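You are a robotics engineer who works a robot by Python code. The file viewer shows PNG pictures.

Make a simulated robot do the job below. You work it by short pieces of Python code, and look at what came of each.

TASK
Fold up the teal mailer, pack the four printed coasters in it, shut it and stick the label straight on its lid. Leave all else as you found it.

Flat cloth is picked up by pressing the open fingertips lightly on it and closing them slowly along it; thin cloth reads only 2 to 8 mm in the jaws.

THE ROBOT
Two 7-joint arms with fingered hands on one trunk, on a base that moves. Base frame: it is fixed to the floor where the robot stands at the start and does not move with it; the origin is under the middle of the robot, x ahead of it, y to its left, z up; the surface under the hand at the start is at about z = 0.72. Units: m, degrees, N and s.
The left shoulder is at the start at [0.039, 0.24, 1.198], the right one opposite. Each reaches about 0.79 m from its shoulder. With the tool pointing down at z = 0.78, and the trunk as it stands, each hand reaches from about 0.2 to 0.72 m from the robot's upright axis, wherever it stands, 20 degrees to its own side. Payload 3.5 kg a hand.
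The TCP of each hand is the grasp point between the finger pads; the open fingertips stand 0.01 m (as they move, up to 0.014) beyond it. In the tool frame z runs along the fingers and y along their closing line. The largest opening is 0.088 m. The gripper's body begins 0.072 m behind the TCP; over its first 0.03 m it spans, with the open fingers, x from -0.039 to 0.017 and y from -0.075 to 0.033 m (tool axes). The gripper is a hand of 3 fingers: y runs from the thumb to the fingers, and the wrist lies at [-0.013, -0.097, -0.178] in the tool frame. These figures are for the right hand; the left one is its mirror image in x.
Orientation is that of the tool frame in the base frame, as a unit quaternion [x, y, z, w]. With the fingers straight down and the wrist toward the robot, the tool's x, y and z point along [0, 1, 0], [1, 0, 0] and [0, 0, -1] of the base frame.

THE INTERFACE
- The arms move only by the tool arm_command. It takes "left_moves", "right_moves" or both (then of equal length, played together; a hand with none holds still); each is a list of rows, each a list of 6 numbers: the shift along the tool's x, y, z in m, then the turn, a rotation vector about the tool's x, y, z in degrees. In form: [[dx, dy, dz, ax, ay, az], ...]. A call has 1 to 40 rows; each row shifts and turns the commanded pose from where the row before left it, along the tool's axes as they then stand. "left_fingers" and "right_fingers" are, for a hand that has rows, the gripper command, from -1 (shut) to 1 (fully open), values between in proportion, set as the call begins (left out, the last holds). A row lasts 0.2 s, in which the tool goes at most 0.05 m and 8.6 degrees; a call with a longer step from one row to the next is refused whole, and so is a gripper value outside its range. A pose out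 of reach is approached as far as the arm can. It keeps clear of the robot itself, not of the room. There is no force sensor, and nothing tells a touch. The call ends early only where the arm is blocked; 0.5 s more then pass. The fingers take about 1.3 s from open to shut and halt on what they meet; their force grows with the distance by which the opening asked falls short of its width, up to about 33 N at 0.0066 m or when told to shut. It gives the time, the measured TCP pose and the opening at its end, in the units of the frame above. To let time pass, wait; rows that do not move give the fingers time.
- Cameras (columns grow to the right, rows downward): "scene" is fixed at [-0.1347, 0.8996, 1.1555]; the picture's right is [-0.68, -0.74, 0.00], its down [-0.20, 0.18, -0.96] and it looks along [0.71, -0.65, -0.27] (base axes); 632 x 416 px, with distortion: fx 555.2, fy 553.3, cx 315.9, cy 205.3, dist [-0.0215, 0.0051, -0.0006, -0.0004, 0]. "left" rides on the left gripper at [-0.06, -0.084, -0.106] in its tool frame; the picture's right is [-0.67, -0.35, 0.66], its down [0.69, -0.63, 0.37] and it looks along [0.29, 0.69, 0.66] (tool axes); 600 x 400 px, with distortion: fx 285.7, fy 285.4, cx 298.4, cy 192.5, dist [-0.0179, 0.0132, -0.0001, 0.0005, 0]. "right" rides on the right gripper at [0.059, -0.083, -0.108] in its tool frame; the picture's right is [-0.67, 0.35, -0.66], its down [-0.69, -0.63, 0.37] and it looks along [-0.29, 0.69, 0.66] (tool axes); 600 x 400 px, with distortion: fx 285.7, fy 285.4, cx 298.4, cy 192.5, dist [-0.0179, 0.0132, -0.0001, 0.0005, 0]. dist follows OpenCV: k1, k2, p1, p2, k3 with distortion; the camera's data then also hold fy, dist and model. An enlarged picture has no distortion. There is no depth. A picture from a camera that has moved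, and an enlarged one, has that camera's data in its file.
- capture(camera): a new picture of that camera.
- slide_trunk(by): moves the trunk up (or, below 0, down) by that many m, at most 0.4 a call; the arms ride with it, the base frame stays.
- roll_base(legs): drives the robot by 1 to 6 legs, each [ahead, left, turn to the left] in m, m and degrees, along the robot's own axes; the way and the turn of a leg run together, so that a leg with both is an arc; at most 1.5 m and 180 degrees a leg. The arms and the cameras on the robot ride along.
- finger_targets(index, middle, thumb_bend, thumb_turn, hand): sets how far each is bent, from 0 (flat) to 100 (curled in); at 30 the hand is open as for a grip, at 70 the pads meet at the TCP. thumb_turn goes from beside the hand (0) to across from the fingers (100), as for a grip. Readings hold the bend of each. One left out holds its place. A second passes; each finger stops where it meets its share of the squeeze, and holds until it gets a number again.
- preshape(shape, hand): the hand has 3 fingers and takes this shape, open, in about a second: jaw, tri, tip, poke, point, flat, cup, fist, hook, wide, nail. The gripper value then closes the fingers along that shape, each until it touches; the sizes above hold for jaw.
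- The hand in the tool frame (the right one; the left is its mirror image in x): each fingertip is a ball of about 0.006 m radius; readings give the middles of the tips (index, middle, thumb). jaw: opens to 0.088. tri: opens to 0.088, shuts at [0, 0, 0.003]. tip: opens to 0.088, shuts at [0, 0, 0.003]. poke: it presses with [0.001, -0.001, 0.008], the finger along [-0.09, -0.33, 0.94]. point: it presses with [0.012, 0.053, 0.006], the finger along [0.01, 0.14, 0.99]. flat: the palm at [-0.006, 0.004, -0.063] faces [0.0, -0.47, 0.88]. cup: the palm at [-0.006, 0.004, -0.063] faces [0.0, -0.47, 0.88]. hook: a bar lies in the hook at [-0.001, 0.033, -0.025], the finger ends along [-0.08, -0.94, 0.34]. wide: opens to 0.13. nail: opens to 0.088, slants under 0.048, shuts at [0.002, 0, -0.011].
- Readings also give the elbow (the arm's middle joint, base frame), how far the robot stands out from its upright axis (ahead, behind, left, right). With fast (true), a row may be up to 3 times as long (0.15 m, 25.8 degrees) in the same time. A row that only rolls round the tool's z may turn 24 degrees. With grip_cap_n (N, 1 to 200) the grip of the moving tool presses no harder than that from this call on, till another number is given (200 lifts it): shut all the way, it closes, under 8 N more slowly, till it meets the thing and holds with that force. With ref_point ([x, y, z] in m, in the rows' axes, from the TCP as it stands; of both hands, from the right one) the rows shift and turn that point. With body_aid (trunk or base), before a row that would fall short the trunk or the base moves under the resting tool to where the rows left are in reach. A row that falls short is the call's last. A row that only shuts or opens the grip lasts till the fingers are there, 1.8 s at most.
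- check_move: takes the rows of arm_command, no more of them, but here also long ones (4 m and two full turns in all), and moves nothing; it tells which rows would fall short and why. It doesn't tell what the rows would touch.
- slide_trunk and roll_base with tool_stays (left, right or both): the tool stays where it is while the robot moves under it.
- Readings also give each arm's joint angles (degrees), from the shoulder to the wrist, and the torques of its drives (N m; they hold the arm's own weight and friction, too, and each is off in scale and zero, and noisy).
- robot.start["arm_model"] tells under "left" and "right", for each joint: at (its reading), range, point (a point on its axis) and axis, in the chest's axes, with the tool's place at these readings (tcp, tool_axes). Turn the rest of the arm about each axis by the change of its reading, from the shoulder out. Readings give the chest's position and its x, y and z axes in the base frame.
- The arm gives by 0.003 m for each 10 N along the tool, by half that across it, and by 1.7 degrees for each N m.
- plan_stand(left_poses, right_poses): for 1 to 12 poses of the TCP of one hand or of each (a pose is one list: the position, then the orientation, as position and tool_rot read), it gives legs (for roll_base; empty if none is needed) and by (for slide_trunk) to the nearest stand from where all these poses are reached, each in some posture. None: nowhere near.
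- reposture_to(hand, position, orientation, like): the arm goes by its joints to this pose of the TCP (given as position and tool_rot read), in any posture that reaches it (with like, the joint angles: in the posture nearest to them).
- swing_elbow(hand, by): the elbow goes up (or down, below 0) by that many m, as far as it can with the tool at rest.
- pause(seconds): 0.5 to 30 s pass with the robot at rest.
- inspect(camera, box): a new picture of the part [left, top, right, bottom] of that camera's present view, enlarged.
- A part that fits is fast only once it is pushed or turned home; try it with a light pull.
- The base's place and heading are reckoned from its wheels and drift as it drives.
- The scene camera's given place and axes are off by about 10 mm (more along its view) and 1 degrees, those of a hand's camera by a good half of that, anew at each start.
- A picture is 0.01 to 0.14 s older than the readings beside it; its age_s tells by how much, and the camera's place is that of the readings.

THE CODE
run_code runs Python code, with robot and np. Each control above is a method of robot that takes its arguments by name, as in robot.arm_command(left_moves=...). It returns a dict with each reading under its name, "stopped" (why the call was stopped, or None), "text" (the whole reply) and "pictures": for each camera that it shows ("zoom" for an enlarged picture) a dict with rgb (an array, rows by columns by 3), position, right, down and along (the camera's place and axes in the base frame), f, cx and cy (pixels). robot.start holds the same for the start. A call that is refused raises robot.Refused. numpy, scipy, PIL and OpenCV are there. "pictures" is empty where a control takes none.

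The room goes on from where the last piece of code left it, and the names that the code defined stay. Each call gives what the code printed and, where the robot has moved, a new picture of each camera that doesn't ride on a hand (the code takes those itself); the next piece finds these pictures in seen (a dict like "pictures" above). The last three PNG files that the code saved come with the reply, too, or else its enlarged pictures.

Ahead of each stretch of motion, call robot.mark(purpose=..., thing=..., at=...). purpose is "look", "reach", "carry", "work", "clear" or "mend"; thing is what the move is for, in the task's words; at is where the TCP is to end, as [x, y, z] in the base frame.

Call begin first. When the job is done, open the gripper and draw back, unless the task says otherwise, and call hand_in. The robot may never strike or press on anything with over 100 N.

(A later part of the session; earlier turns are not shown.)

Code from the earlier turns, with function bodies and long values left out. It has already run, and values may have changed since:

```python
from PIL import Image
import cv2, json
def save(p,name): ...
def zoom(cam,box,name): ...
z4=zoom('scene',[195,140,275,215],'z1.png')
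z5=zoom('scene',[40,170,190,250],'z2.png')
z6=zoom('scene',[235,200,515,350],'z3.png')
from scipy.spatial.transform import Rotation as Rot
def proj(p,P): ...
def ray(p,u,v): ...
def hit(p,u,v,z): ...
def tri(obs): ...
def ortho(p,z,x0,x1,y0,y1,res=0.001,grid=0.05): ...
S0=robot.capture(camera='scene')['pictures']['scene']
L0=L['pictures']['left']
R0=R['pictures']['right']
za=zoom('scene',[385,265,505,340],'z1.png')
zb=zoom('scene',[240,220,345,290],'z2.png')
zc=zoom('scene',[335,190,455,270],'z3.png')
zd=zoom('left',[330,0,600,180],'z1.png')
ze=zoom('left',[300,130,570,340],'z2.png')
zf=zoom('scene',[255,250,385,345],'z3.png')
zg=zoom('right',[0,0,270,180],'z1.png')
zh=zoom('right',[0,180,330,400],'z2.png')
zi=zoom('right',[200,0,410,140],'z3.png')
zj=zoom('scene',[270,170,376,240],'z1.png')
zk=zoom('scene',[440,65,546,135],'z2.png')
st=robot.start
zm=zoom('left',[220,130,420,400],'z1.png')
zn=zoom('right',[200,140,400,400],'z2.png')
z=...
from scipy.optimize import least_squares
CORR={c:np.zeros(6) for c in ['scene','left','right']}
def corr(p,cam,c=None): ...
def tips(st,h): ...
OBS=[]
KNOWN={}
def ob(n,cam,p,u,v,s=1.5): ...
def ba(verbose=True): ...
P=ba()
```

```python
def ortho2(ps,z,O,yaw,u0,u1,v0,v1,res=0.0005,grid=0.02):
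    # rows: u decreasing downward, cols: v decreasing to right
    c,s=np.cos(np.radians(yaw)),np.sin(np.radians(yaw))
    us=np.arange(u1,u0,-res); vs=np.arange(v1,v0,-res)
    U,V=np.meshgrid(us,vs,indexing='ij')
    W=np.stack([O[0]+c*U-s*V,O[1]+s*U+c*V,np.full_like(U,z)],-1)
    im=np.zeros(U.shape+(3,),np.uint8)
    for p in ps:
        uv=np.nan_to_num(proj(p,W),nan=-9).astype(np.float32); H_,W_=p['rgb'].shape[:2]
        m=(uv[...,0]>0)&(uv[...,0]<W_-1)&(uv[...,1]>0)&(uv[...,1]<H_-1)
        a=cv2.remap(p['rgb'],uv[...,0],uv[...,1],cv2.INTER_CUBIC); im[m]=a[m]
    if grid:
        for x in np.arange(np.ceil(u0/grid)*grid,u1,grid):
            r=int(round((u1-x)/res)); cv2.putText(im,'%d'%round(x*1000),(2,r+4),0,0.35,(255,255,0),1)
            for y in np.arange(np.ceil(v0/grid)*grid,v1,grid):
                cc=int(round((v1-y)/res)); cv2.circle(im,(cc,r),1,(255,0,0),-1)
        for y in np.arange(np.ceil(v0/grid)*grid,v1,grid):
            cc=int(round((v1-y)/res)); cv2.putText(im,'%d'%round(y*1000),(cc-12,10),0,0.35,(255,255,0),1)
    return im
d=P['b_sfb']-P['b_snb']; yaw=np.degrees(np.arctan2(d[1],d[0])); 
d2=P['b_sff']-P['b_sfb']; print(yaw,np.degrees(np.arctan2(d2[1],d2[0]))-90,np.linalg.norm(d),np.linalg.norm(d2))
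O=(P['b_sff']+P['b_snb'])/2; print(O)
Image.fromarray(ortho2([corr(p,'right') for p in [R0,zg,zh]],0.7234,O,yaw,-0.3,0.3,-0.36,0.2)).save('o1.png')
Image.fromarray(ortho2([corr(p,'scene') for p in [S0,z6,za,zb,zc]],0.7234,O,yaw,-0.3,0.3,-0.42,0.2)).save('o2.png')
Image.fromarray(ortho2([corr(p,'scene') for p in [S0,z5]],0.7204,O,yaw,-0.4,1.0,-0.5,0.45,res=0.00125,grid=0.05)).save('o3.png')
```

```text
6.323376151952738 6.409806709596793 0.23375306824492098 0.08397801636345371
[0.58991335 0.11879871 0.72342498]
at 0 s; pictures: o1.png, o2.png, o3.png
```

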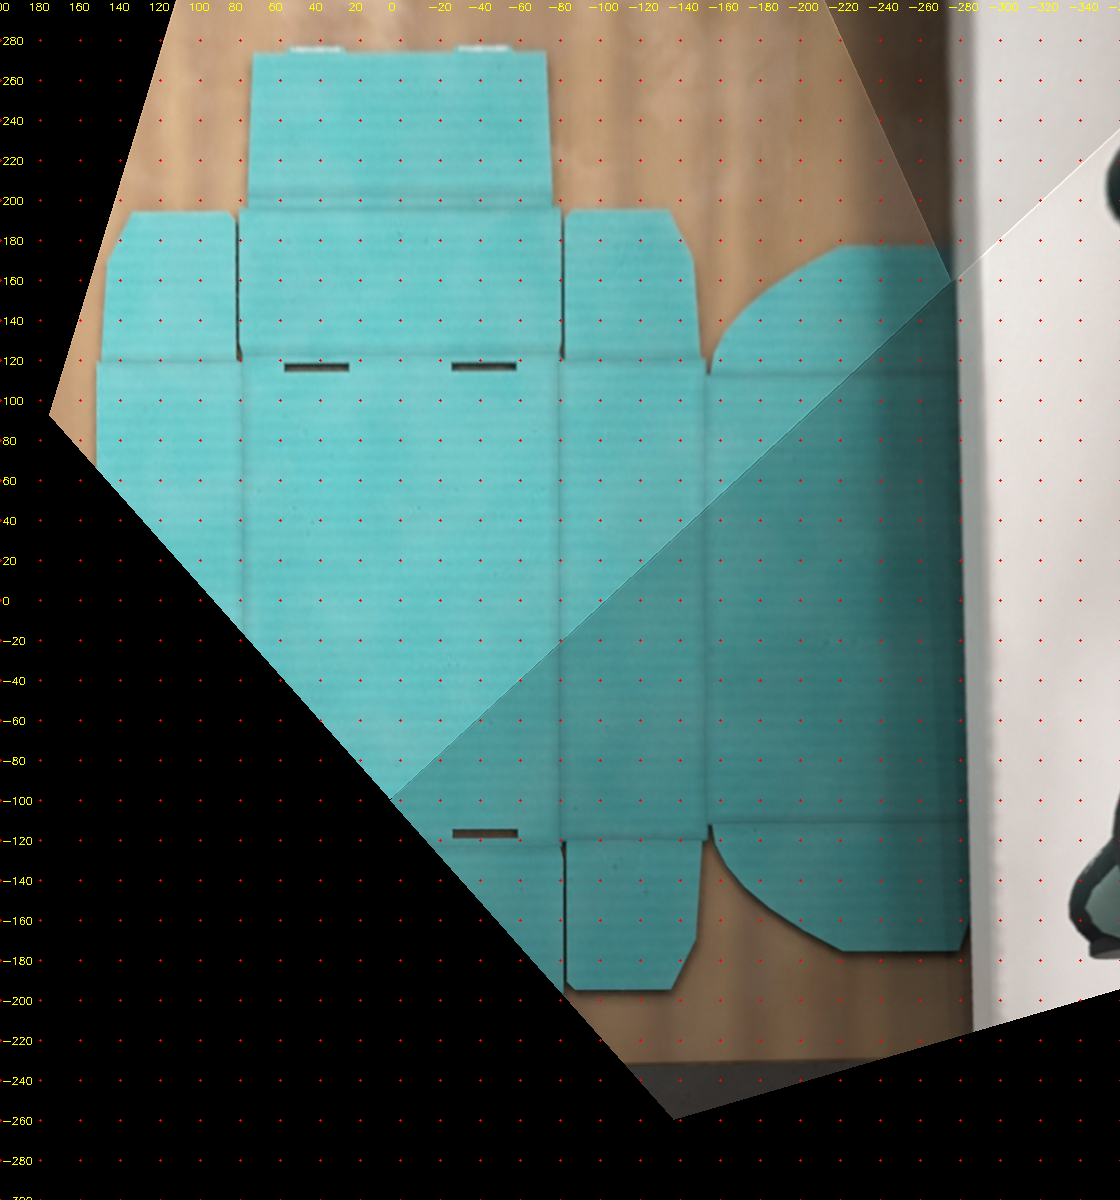

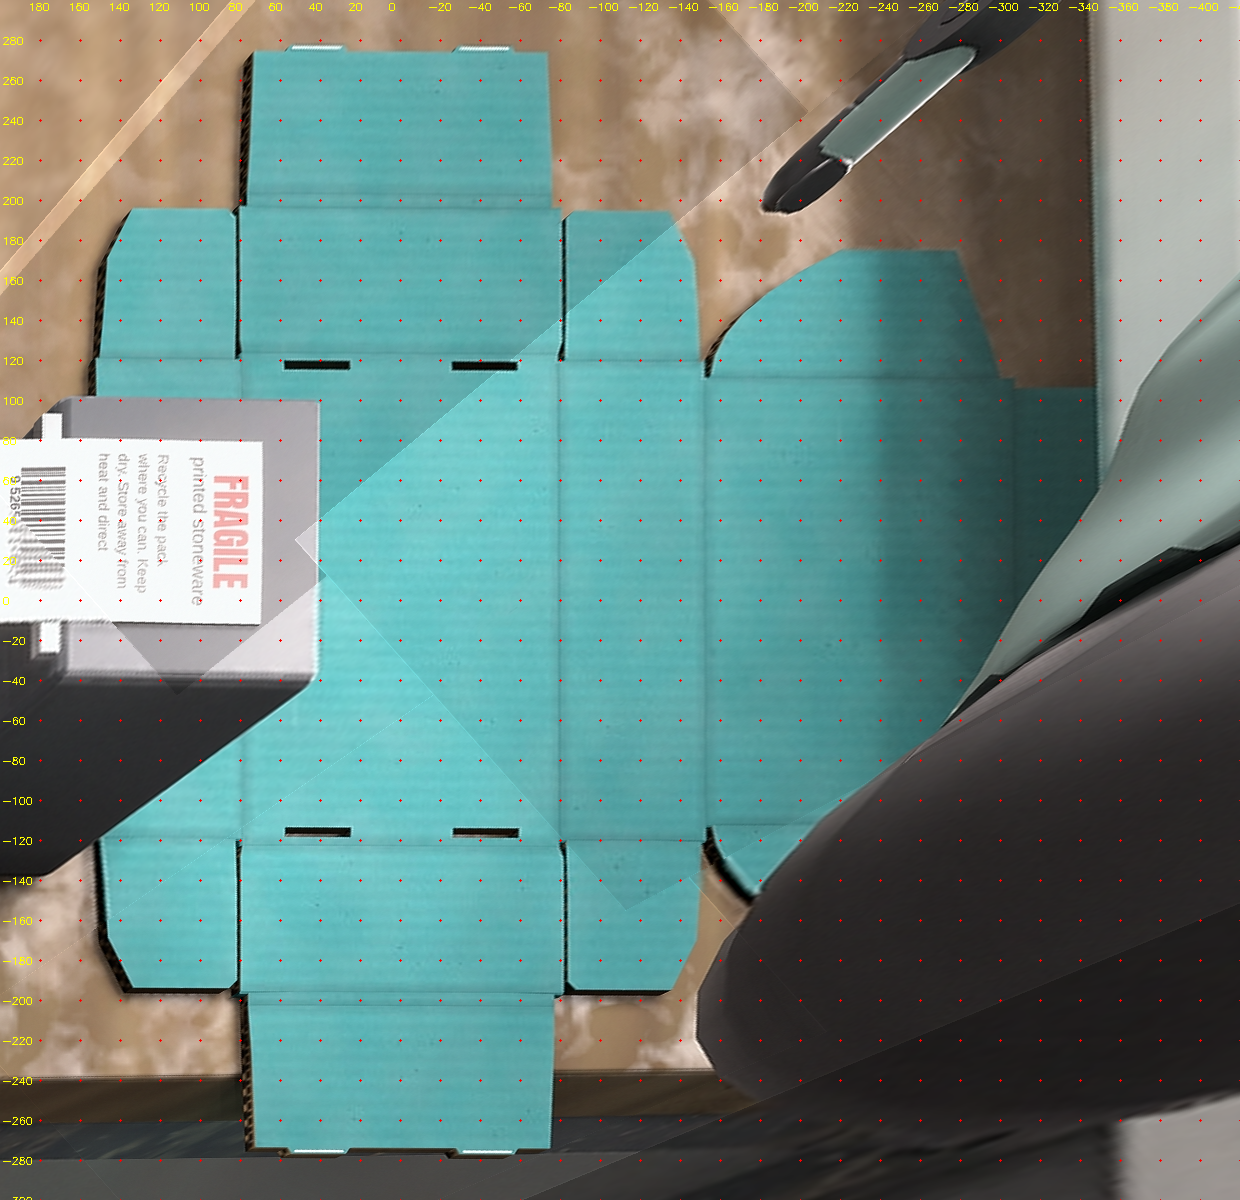

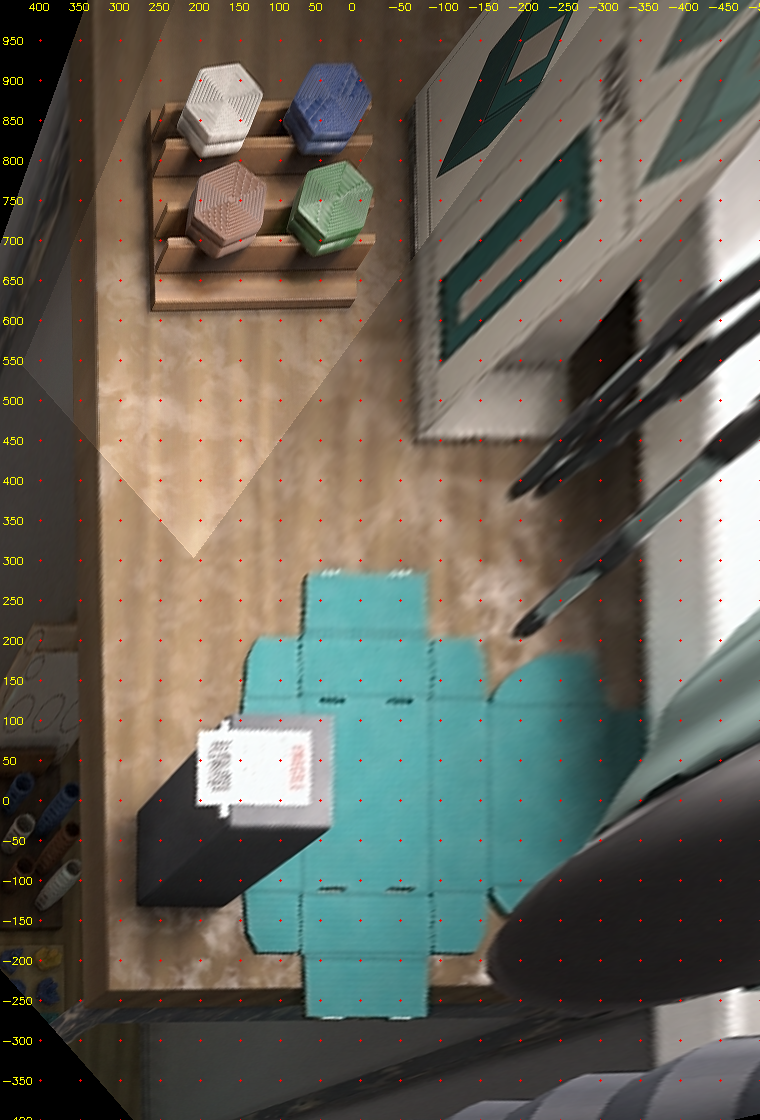

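```python
YAW=6.35; O0=np.array([0.590,0.1188,0.0])
def T2B(u,v,z=0):
    c,s=np.cos(np.radians(YAW)),np.sin(np.radians(YAW)); return np.array([O0[0]+c*u-s*v,O0[1]+s*u+c*v,z])
def B2T(p):
    c,s=np.cos(np.radians(YAW)),np.sin(np.radians(YAW)); d=np.asarray(p)-O0; return np.stack([c*d[...,0]+s*d[...,1],-s*d[...,0]+c*d[...,1],d[...,2]],-1)
Image.fromarray(ortho2([corr(L0,'left')],0.0,O0,YAW,-1.0,2.0,-0.2,2.5,res=0.003,grid=0.2)).save('o1.png')
zo=zoom('left',[0,200,300,400],'z1.png')
zp=zoom('scene',[0,200,330,416],'z2.png')
Lc=corr(L0,'left')
for uv in [(197,295),(212,398),(143,287),(20,398)]:
    print(uv,[np.round(B2T(hit(Lc,*uv,z)),2) for z in (0,0.45)])
```

```text
(197, 295) [array([1.03, 1.49, 0.  ]), array([0.49, 0.93, 0.45])]
(212, 398) [array([0.44, 1.54, 0.  ]), array([0.16, 0.96, 0.45])]
(143, 287) [array([1.64, 2.12, 0.  ]), array([0.83, 1.29, 0.45])]
(20, 398) [array([2.36, 4.94, 0.  ]), array([1.24, 2.87, 0.45])]
at 0 s; pictures: o1.png, z1.png, z2.png
```

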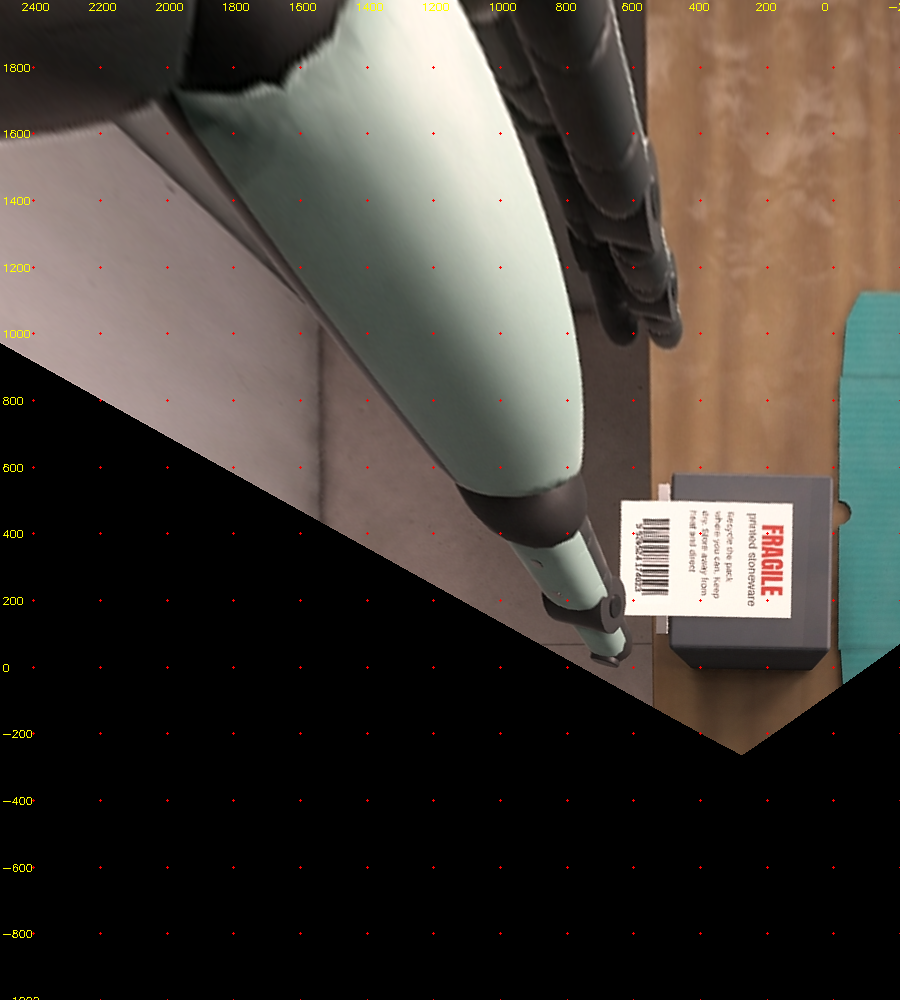

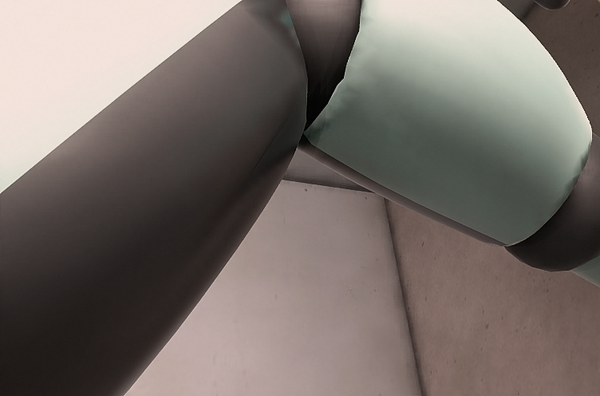

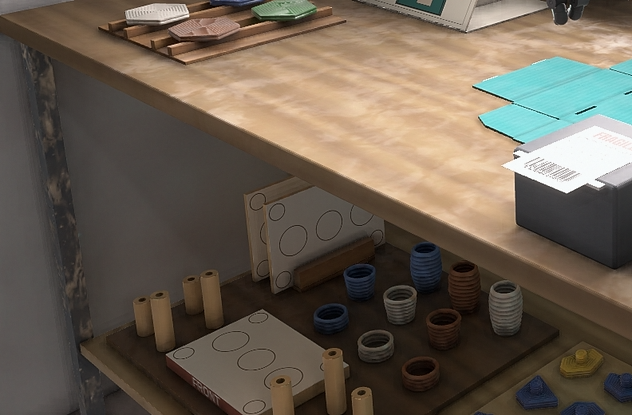

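```python
AM=robot.start['arm_model']
def fk_chest(h,q,full=False):
    m=AM[h]; Rm=np.eye(3); t=np.zeros(3); pts=[]; axs=[]
    for i in range(7):
        p=np.array(m['point'][i]); a=np.array(m['axis'][i]); a=a/np.linalg.norm(a)
        pts.append(Rm@p+t); axs.append(Rm@a)
        Ri=Rot.from_rotvec(a*np.radians(q[i]-m['at'][i])).as_matrix()
        t=t+Rm@(p-Ri@p); Rm=Rm@Ri
    tcp=Rm@np.array(m['tcp'])+t; A=Rm@np.array(m['tool_axes']).T
    return (tcp,A,np.array(pts),np.array(axs)) if full else (tcp,A)
for h in ['left','right']:
    tcp,A,pts,axs=fk_chest(h,st[h+'_joint angles'],True)
    C=np.array(st['chest axes']).T; print(C@tcp+st['chest position'],np.round(C@A,2)); print(np.round(pts@C.T+st['chest position'],3))
Sc=corr(S0,'scene')
print('card base',[np.round(B2T(hit(corr(zi,'right'),*uv,0.722)),3) for uv in [(136,130),(288,284)]],np.round(B2T(hit(corr(z,'scene'),0,0,0.72)),3) if False else '')
print('disp top',[np.round(B2T(tri([(corr(zf,'scene'),*a),(corr(ze,'left'),*b)])[0]),3) for a,b in [((287,43),(264,27)),((511,121),(507,178)),((324,212),(272,374)),((90,121),(118,180))]])
print('disp bottom',[np.round(B2T(hit(corr(zf,'scene'),*uv,0.7204)),3) for uv in [(97,297),(322,398),(506,297)]])
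print('label',[np.round(B2T(P['lab%d'%i]),4) for i in (1,2,3,4)])
for uv in [(0,122),(200,103),(200,95),(0,113)]:
    print(uv,[np.round(B2T(hit(Sc,*uv,zz)),2) for zz in (0.9,0.95,1.0)])
for uv in [(22,155),(140,0),(0,160)]:
    print(uv,[np.round(B2T(hit(Lc,*uv,zz)),2) for zz in (0.9,0.95,1.0)])
print(B2T(np.array([0,0,0.])))
zq=zoom('left',[0,0,300,200],'z1.png'); zr=zoom('scene',[0,60,260,230],'z2.png')
```

```text
[0.44719398 0.36604561 0.92260158] [[-0.  1. -0.]
 [ 1.  0. -0.]
 [-0. -0. -1.]]
[[0.036 0.172 1.198]
 [0.04  0.239 1.198]
 [0.047 0.311 1.143]
 [0.093 0.477 1.018]
 [0.186 0.459 1.034]
 [0.35  0.379 1.101]
 [0.383 0.379 1.056]]
[ 0.45671296 -0.09064418  1.02549487] [[-0.  1.  0.]
 [ 1.  0.  0.]
 [ 0.  0. -1.]]
[[ 0.036 -0.174  1.198]
 [ 0.049 -0.24   1.201]
 [ 0.093 -0.22   1.124]
 [ 0.218 -0.165  0.961]
 [ 0.279 -0.138  1.03 ]
 [ 0.36  -0.104  1.203]
 [ 0.393 -0.104  1.159]]
card base [array([ 0.449, -0.065,  0.722]), array([ 0.451, -0.25 ,  0.722])] 
disp top [array([-0.022,  0.174,  0.796]), array([-0.137,  0.176,  0.795]), array([-0.134,  0.282,  0.795]), array([-0.018,  0.281,  0.795])]
disp bottom [array([-0.017,  0.28 ,  0.72 ]), array([-0.133,  0.279,  0.72 ]), array([-0.136,  0.174,  0.72 ])]
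label [array([-0.0386,  0.2013,  0.7965]), array([-0.1153,  0.2019,  0.7974]), array([-0.1121,  0.3142,  0.7947]), array([-0.0373,  0.3146,  0.7959])]
(0, 122) [array([1.52, 0.13, 0.9 ]), array([1.11, 0.27, 0.95]), array([0.7 , 0.41, 1.  ])]
(200, 103) [array([ 1.52, -0.75,  0.9 ]), array([ 1.11, -0.45,  0.95]), array([ 0.7 , -0.14,  1.  ])]
(200, 95) [array([ 1.87, -1.02,  0.9 ]), array([ 1.39, -0.66,  0.95]), array([ 0.92, -0.31,  1.  ])]
(0, 113) [array([1.81, 0.03, 0.9 ]), array([1.35, 0.18, 0.95]), array([0.88, 0.34, 1.  ])]
(22, 155) [array([-8.3 , -4.62,  0.9 ]), array([-5.05, -2.68,  0.95]), array([-1.8 , -0.74,  1.  ])]
(140, 0) [array([3.1 , 0.34, 0.9 ]), array([1.78, 0.29, 0.95]), array([0.46, 0.25, 1.  ])]
(0, 160) [array([-2.68, -1.36,  0.9 ]), array([-1.68, -0.73,  0.95]), array([-0.68, -0.09,  1.  ])]
[-0.59951972 -0.05281616  0.        ]
at 0 s; pictures: z1.png, z2.png
```

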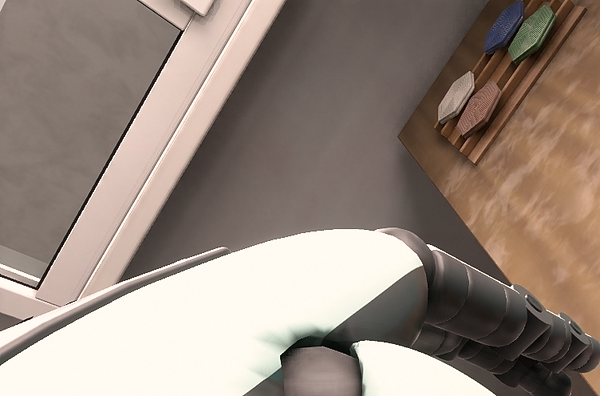

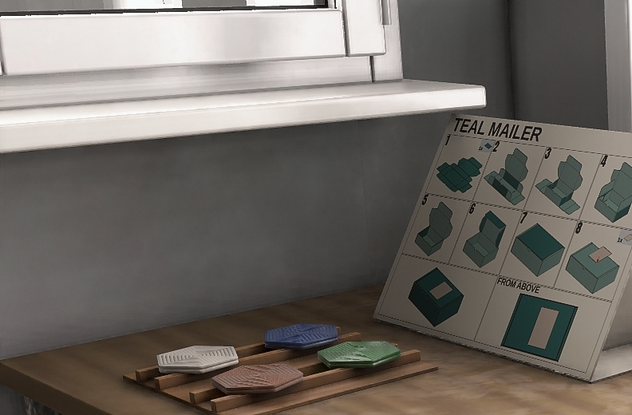

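```python
zrc=corr(zr,'scene'); zqc=corr(zq,'left')
print('table far corner',np.round(B2T(hit(zqc,398,137,0.7204)),3))
for zz in (0.97,0.98,0.99,1.0,1.01,1.02):
    print(zz,'scene top',[np.round(B2T(hit(zrc,*uv,zz))[:2],2) for uv in [(484,87),(0,124),(398,80)]],'bot',[np.round(B2T(hit(zrc,*uv,zz))[:2],2) for uv in [(484,106),(0,152)]],
      'left bot',[np.round(B2T(hit(zqc,*uv,zz))[:2],2) for uv in [(284,0),(122,278)]],'top',[np.round(B2T(hit(zqc,*uv,zz))[:2],2) for uv in [(268,0),(105,285)]])
print(Lc['position'])
# blank outline (mm, u,v)
half=[(0,152),(120,152),(121,149),(170,146),(195,134),(195,80),(203,76),(274,74),(277,58),(277,-58),(274,-74),(203,-76),(195,-80),(195,-135),(170,-147),(120,-152),(140,-164),(176,-222),(176,-280),(112,-300),(107,-370),(0,-370)]
outl=np.array(half+[(-a,b) for a,b in half[::-1]])/1000
dense=np.concatenate([np.linspace(outl[i],outl[i+1],25) for i in range(len(outl)-1)])
def rectd(p,r):
    dx=np.maximum(np.maximum(r[0]-p[:,0],p[:,0]-r[1]),0); dy=np.maximum(np.maximum(r[2]-p[:,1],p[:,1]-r[3]),0); return np.hypot(dx,dy).min()
def clear(u,v,a):
    c,s=np.cos(np.radians(a)),np.sin(np.radians(a)); p=dense@np.array([[c,s],[-s,c]])+[u,v]
    return [round(1000*x) for x in (rectd(p,(-0.137,-0.017,0.173,0.282)),rectd(p,(0.449,0.8,-0.3,-0.065)),rectd(p,(0.615,0.85,0.0,0.26)),p[:,1].min())]
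from scipy.interpolate import PchipInterpolator
WP=np.array([[0,0,0],[0.08,0.005,1],[0.16,0.018,2],[0.22,0.055,-1],[0.262,0.105,-4],[0.28,0.17,-6],[0.30,0.228,-4]])
sp=PchipInterpolator(np.arange(len(WP)),WP)
for t in np.arange(0,len(WP)-0.99,0.25): print(np.round(sp(t),3),clear(*sp(t)))
```

```text
table far corner [1.022 0.33  0.72 ]
0.97 scene top [array([ 1.21, -0.52]), array([1.23, 0.22]), array([ 1.43, -0.5 ])] bot [array([ 0.95, -0.32]), array([0.94, 0.33])] left bot [array([1.12, 0.27]), array([1.09, 0.87])] top [array([1.79, 0.31]), array([1.66, 1.2 ])]
0.98 scene top [array([ 1.11, -0.44]), array([1.13, 0.26]), array([ 1.33, -0.43])] bot [array([ 0.87, -0.26]), array([0.86, 0.35])] left bot [array([0.88, 0.26]), array([0.86, 0.76])] top [array([1.43, 0.3 ]), array([1.32, 1.02])]
0.99 scene top [array([ 1.02, -0.37]), array([1.03, 0.29]), array([ 1.22, -0.36])] bot [array([ 0.79, -0.2 ]), array([0.78, 0.38])] left bot [array([0.64, 0.25]), array([0.63, 0.64])] top [array([1.07, 0.28]), array([0.98, 0.84])]
1.0 scene top [array([ 0.92, -0.3 ]), array([0.94, 0.32]), array([ 1.11, -0.29])] bot [array([ 0.71, -0.14]), array([0.7 , 0.41])] left bot [array([0.4 , 0.24]), array([0.39, 0.52])] top [array([0.71, 0.26]), array([0.65, 0.67])]
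1.01 scene top [array([ 0.83, -0.23]), array([0.84, 0.35]), array([ 1.01, -0.22])] bot [array([ 0.63, -0.08]), array([0.62, 0.44])] left bot [array([0.16, 0.23]), array([0.16, 0.4 ])] top [array([0.35, 0.25]), array([0.31, 0.49])]
1.02 scene top [array([ 0.73, -0.16]), array([0.75, 0.39]), array([ 0.9 , -0.15])] bot [array([ 0.55, -0.02]), array([0.54, 0.46])] left bot [array([-0.07,  0.23]), array([-0.08,  0.28])] top [array([-0.02,  0.23]), array([-0.03,  0.31])]
[0.37688627 0.31915122 1.02481734]
[0. 0. 0.] [21, 172, 338, -370]
[0.02  0.001 0.25 ] [21, 152, 318, -370]
[0.04  0.002 0.5  ] [20, 132, 298, -369]
[0.06  0.003 0.75 ] [19, 112, 278, -368]
[0.08  0.005 1.   ] [18, 93, 258, -367]
[0.101 0.007 1.297] [16, 73, 237, -365]
[0.121 0.01  1.625] [19, 52, 216, -363]
[0.142 0.014 1.891] [17, 34, 196, -360]
[0.16  0.018 2.   ] [15, 22, 177, -356]
[0.177 0.024 1.672] [16, 23, 160, -348]
[0.192 0.034 0.875] [15, 28, 145, -338]
[ 0.207  0.044 -0.109] [29, 34, 131, -326]
[ 0.22   0.055 -1.   ] [39, 36, 117, -317]
[ 0.232  0.066 -1.778] [24, 26, 104, -307]
[ 0.244  0.078 -2.575] [9, 16, 92, -296]
[ 0.254  0.091 -3.334] [0, 13, 81, -284]
[ 0.262  0.105 -4.   ] [6, 21, 73, -272]
[ 0.267  0.12  -4.65 ] [11, 24, 67, -257]
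[ 0.272  0.137 -5.3  ] [14, 22, 62, -241]
[ 0.276  0.154 -5.8  ] [16, 21, 58, -225]
[ 0.28  0.17 -6.  ] [19, 17, 53, -209]
[ 0.285  0.185 -5.875] [22, 13, 49, -194]
[ 0.29  0.2  -5.5 ] [26, 8, 44, -179]
[ 0.295  0.214 -4.875] [31, 1, 39, -164]
[ 0.3    0.228 -4.   ] [37, 0, 35, -149]
at 0 s; pictures: none, as the robot has not moved
```

```python
robot.mark(purpose='reach',thing='teal mailer',at=[0.66,0.17,0.74])
r=robot.swing_elbow(hand='left',by=-0.04); print(r['stopped'],r['left_elbow'],r['stands out'])
r=robot.roll_base(legs=[[-0.059,0.416,0],[0,0.555,-83.65],[0.025,0.504,0]])
print(r['text']); print(B2T(np.r_[r['robot x, y, heading'][:2],0]), r['robot x, y, heading'][2]-YAW)
ST=r
```

```text
None [0.0968, 0.4473, 0.982] [0.523, 0.23, 0.52, 0.31]
time: 10.0
left_position: [1.199, 0.4294, 0.921]
left_tool_rot: [0.998, 0.061, 0.0, -0.001]
left_finger_gap: 0.0878
left_shape: jaw
left_bend: [30.0, 30.0, 30.0, 97.0]
left_fingertips: [[-0.0045, 0.0492, 0.0025], [0.0081, 0.05, 0.0028], [0.0003, -0.05, 0.001]]
left_joint angles: [10.1, 43.2, 5.9, 117.5, 68.4, -99.6, 47.8]
left_joint torques: [7.84, 4.76, 4.9, 2.45, -0.04, 0.17, -0.02]
left_elbow: [1.2309, 0.7902, 0.9816]
right_position: [0.7462, 0.3631, 1.023]
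right_tool_rot: [0.998, 0.062, 0.0, -0.002]
right_finger_gap: 0.0875
right_shape: jaw
right_bend: [30.0, 30.0, 30.0, 97.0]
right_fingertips: [[0.0052, 0.0492, 0.0014], [-0.0093, 0.0494, 0.0028], [-0.0001, -0.0498, 0.0007]]
right_joint angles: [38.5, -9.2, -9.4, 121.0, 91.6, 161.9, 119.2]
right_joint torques: [8.43, -1.57, -0.45, 3.1, 0.05, -0.06, 0.0]
right_elbow: [0.6436, 0.594, 0.9626]
trunk travel left (down, up): [-0.276, 0.179]
robot x, y, heading: [0.7782, 0.8261, -83.1]
stands out: [0.523, 0.239, 0.521, 0.309]
chest position: [0.7781, 0.8305, 1.2003]
chest axes: [[0.1228, -0.9885, -0.0881], [0.9924, 0.1234, -0.0013], [0.0122, -0.0872, 0.9961]]
cut short: leg 2
[0.26527392 0.68214535 0.        ] -89.44999999999999
at 10 s; pictures: scene
```

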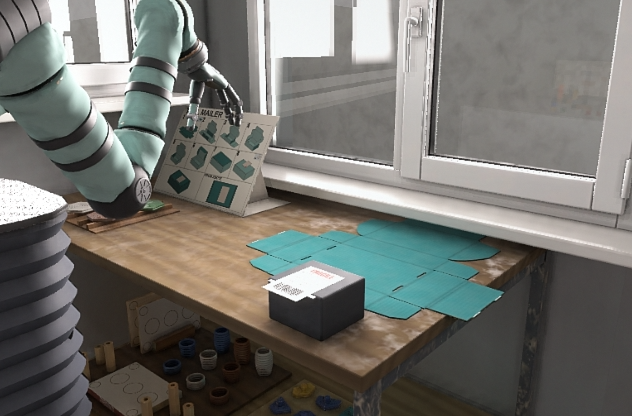

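```python
print(r['stopped'], r.get('cut short'))
L1=robot.capture(camera='left')['pictures']['left']; R1=robot.capture(camera='right')['pictures']['right']
save(L1,'l.png'); save(R1,'r.png'); print(seen['scene']['position'])
z1s=zoom('scene',[150,50,286,140],'z1.png')
Sc=corr(z1s,'scene'); print(proj(Sc,tips(ST,'right')),proj(corr(S0,'scene'),tips(ST,'left')))
```

```text
None leg 2
[-0.1347  0.8997  1.1555]
[[373.01904344 334.80769619]
 [396.74983439 341.30750233]
 [185.88966447 359.3430006 ]] [[108.51131321 148.81040905]
 [106.17639687 148.28249662]
 [ 68.15061989 153.66767359]]
at 10 s; pictures: l.png, r.png, z1.png
```

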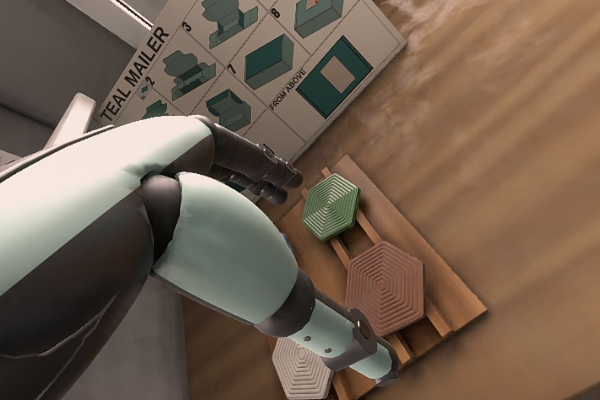

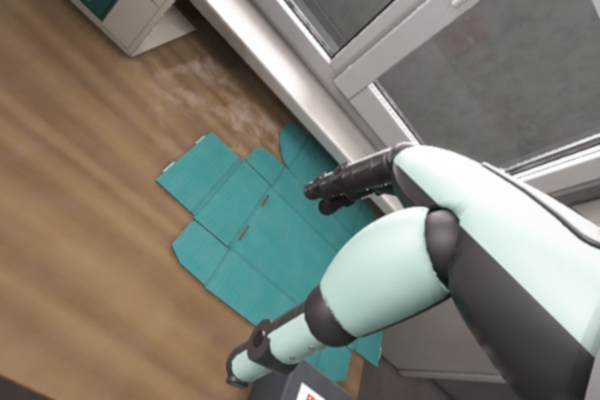

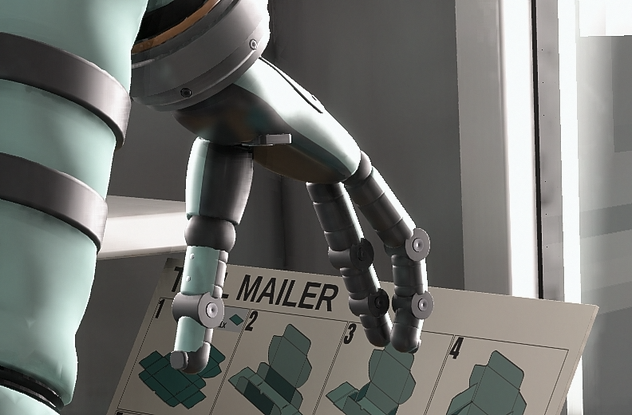

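```python
r1a=zoom('right',[120,110,345,260],'z1.png')
r1b=zoom('right',[200,280,380,400],'z2.png')
l1a=zoom('left',[240,0,510,180],'z3.png')
```

```text
at 10 s; pictures: z1.png, z2.png, z3.png
```

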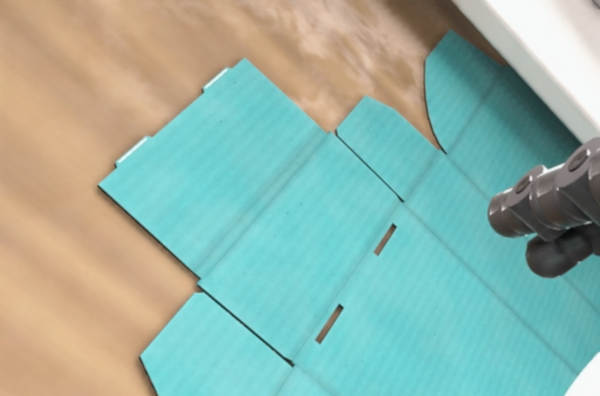

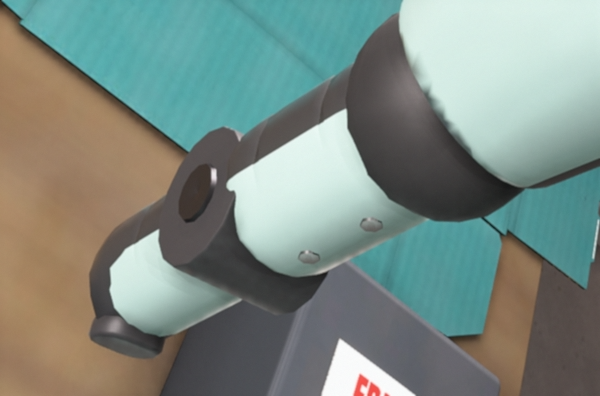

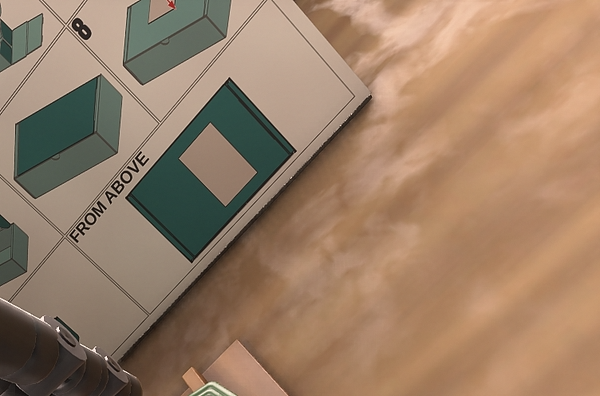

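```python
l1b=zoom('left',[230,140,530,340],'z1.png')
l1c=zoom('left',[260,20,410,135],'z2.png')
r1c=zoom('right',[60,0,240,120],'z3.png')
```

```text
at 10 s; pictures: z1.png, z2.png, z3.png
```

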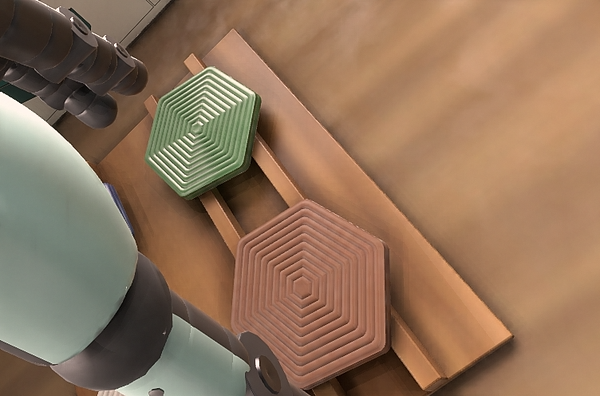

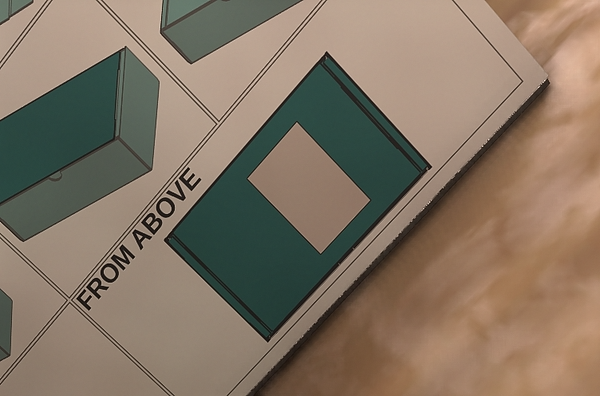

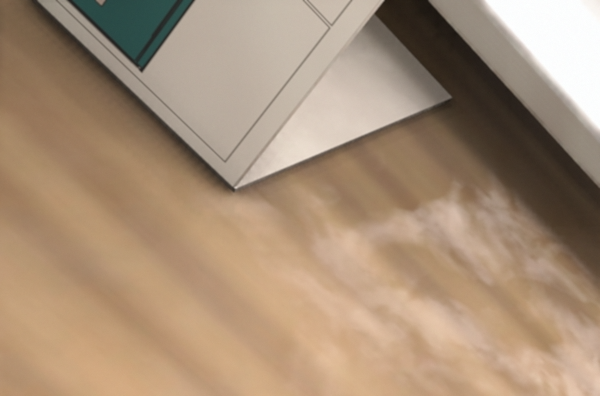

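```python
Hm=cv2.getPerspectiveTransform(np.float32([(164,239),(326,53),(431,168),(270,341)]),np.float32([(-124.5,81),(124.5,81),(124.5,-81),(-124.5,-81)]))
print('label on lid (right, back) mm',cv2.perspectiveTransform(np.float32([[(297,122),(370,201),(322,254),(247,177)]]),Hm).round(1))
# drift per epoch: reported -> true
DR={0:np.zeros(3),1:np.zeros(3)}; DC={0:np.zeros(3),1:np.r_[ST['robot x, y, heading'][:2],0]}; EP=1
def rep2true(X,e,d=None,vec=False):
    d=DR[e] if d is None else d; Rz=Rot.from_euler('z',d[2])
    return Rz.apply(X) if vec else Rz.apply(np.asarray(X)-DC[e])+DC[e]+[d[0],d[1],0]
def true2rep(X,e,vec=False):
    d=DR[e]; Rz=Rot.from_euler('z',-d[2])
    return Rz.apply(X) if vec else Rz.apply(np.asarray(X)-DC[e]-[d[0],d[1],0])+DC[e]
def cam_true(p,cam,e,c=None,d=None):
    q=corr(p,cam,c)
    if cam!='scene' and e:
        q['position']=rep2true(q['position'],e,d)
        for k in ('right','down','along'): q[k]=rep2true(q[k],e,d,True)
    return q
OBS=[o+(0,) for o in OBS if o[0]!='b_w1']; KNOWN={k:(v,0) for k,v in KNOWN.items()}
def ob(n,cam,p,u,v,s=1.5,e=None): OBS.append((n,cam,p,u,v,s,EP if e is None else e))
for n,t in zip('imt',tips(ST,'right')): KNOWN['right'+n+'1']=(t,1)
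ob('righti1','scene',z1s,380,329,3);ob('rightm1','scene',z1s,405,335,3);ob('rightt1','scene',z1s,195,357,3)
ob('b_sff','right',r1a,329,324);ob('b_sfb','right',r1a,385,239);ob('b_iff','right',r1a,97,185,2);ob('b_ifb','right',r1a,245,58,2);ob('b_e1','right',r1a,139,357,2)
ob('lab1','right',r1b,339,338,2)
ob('b_inf','right',r1b,585,288,2);ob('b_inf','scene',za,430,303,3)
ob('cardc','right',r1c,234,187,2);ob('cardc','left',l1a,371,96,2);ob('cardc','right',zi,136,130,2,e=0)
ob('cardb','right',r1c,451,98,2);ob('cardb','right',zi,288,284,2,e=0)
ob('cp1','left',l1c,431,168,2);ob('cp1','right',r1c,141,71,2);ob('cp1','scene',z4,285,377,2)
ob('cp2','left',l1c,326,53,2);ob('cp2','scene',z4,329,253,2)
ob('cp3','left',l1c,164,239,2);ob('cp3','scene',z4,199,222,2)
ob('cp4','left',l1c,270,341,2);ob('cp4','scene',z4,154,342,2)
ob('rack1','left',l1b,513,336,2);ob('rack1','scene',z5,235,302,2);ob('rack1','left',zq,472,163,2,e=0)
ob('rack2','left',l1b,233,28,2);ob('rack2','scene',z5,589,209,2)
ob('cog','left',l1b,199,130,2);ob('cog','scene',z5,452,180,3)
ob('cor','left',l1b,302,287,2);ob('cor','scene',z5,276,223,3)
def ba(verbose=True):
    names=sorted({o[0] for o in OBS if o[0] not in KNOWN}); X0=[]
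    for n in names:
        oo=[(cam_true(o[2],o[1],o[6]),o[3],o[4]) for o in OBS if o[0]==n]
        X0.append(tri(oo)[0] if len(oo)>1 else hit(*oo[0],0.722))
    cams=['scene','left','right']; eps=[e for e in sorted(DR) if e]; n0=19+3*len(eps)
    x0=np.r_[np.concatenate([CORR[c] for c in cams]),0.722,np.concatenate([DR[e] for e in eps]),np.ravel(X0)]
    def res(x,show=False):
        r=[]
        for i,c in enumerate(cams):
            s=[.01,.01,.015,.0175,.0175,.0175] if c=='scene' else [.006]*3+[.01]*3
            r+=list(x[6*i:6*i+6]/s)
        D={e:x[19+3*i:22+3*i] for i,e in enumerate(eps)}; D[0]=np.zeros(3)
        for e in eps: r+=list(D[e]/0.04)
        P=dict(zip(names,x[n0:].reshape(-1,3))); P.update({k:rep2true(v,e,D[e]) for k,(v,e) in KNOWN.items()})
        cache={}
        for n,c,p,u,v,s,ep in OBS:
            i=cams.index(c)
            if id(p) not in cache: cache[id(p)]=cam_true(p,c,ep,x[6*i:6*i+6],D[ep])
            e=proj(cache[id(p)],P[n])-[u,v]; r+=list(e/s)
            if show and np.abs(e/s).max()>1.3: print('  ',n,c,ep,np.round(e,1))
        for n in names:
            if n.startswith('b_'): r.append((P[n][2]-x[18])/(0.0005 if n[2]=='s' else 0.002))
        return np.array(r)
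    s=least_squares(res,x0,x_scale=0.01,loss='soft_l1',f_scale=2,max_nfev=25)
    res(s.x,verbose)
    for i,c in enumerate(cams): CORR[c]=s.x[6*i:6*i+6].copy(); print(c,np.round(CORR[c][:3]*1000,1),np.round(np.degrees(CORR[c][3:]),2))
    for i,e in enumerate(eps): DR[e]=s.x[19+3*i:22+3*i].copy(); print('drift',e,np.round(DR[e][:2]*1000,1),np.round(np.degrees(DR[e][2]),2))
    C=np.linalg.inv(s.jac.T@s.jac); print('zplane',s.x[18],np.sqrt(C[18,18]))
    return dict(zip(names,s.x[n0:].reshape(-1,3)))
P=ba()
for k,v in P.items(): print(k,np.round(B2T(v),4))
print('robot true T',B2T(rep2true(DC[1],1)))
```

```text
label on lid (right, back) mm [[[ 57.7  57. ]
  [ 56.4 -56.7]
  [-17.9 -57.4]
  [-17.3  58.2]]]
   lefti0 scene 0 [-4.1  0.9]
   leftt0 scene 0 [ 2.  -4.3]
   lefti0 left 0 [0.4 4.2]
   righti1 scene 1 [1.7 4.8]
   rightm1 scene 1 [0.3 5.3]
scene [-4.3 -3.7 -2.3] [-0.49 -0.31 -0.18]
left [-11.4   1.5  13. ] [ 0.35  0.6  -0.48]
right [ 2.3 -6.   3.4] [-0.29 -0.13  0.53]
drift 1 [ 4.6 -4.6] -0.8
zplane 0.723609002630441 0.0011457822010510622
b_e1 [0.1964 0.1311 0.7233]
b_e2 [0.1724 0.1432 0.7224]
b_e3 [-0.1937 -0.1363  0.7232]
b_ifb [ 0.2742 -0.0771  0.7236]
b_iff [0.2754 0.0699 0.7225]
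b_inf [-0.2723  0.0728  0.7237]
b_sfb [ 0.1177 -0.0446  0.7236]
b_sff [0.1179 0.0392 0.7236]
b_snb [-0.1158 -0.0434  0.7238]
cardb [ 0.4459 -0.2533  0.7249]
cardc [ 0.4448 -0.0689  0.7254]
cog [0.6742 0.0724 0.7474]
cor [0.6742 0.1935 0.7462]
cp1 [ 0.5022 -0.0716  0.7365]
cp2 [ 0.5022 -0.1039  0.7937]
cp3 [ 0.6035 -0.1038  0.7937]
cp4 [ 0.6028 -0.0705  0.7361]
lab1 [-0.0381  0.1997  0.7966]
lab2 [-0.1147  0.201   0.7973]
lab3 [-0.1115  0.3131  0.7944]
lab4 [-0.037   0.3133  0.7958]
rack1 [0.6135 0.2558 0.7244]
rack2 [0.6166 0.0077 0.7255]
robot true T [0.26936791 0.67708695 0.        ]
at 10 s; pictures: none, as the robot has not moved
```

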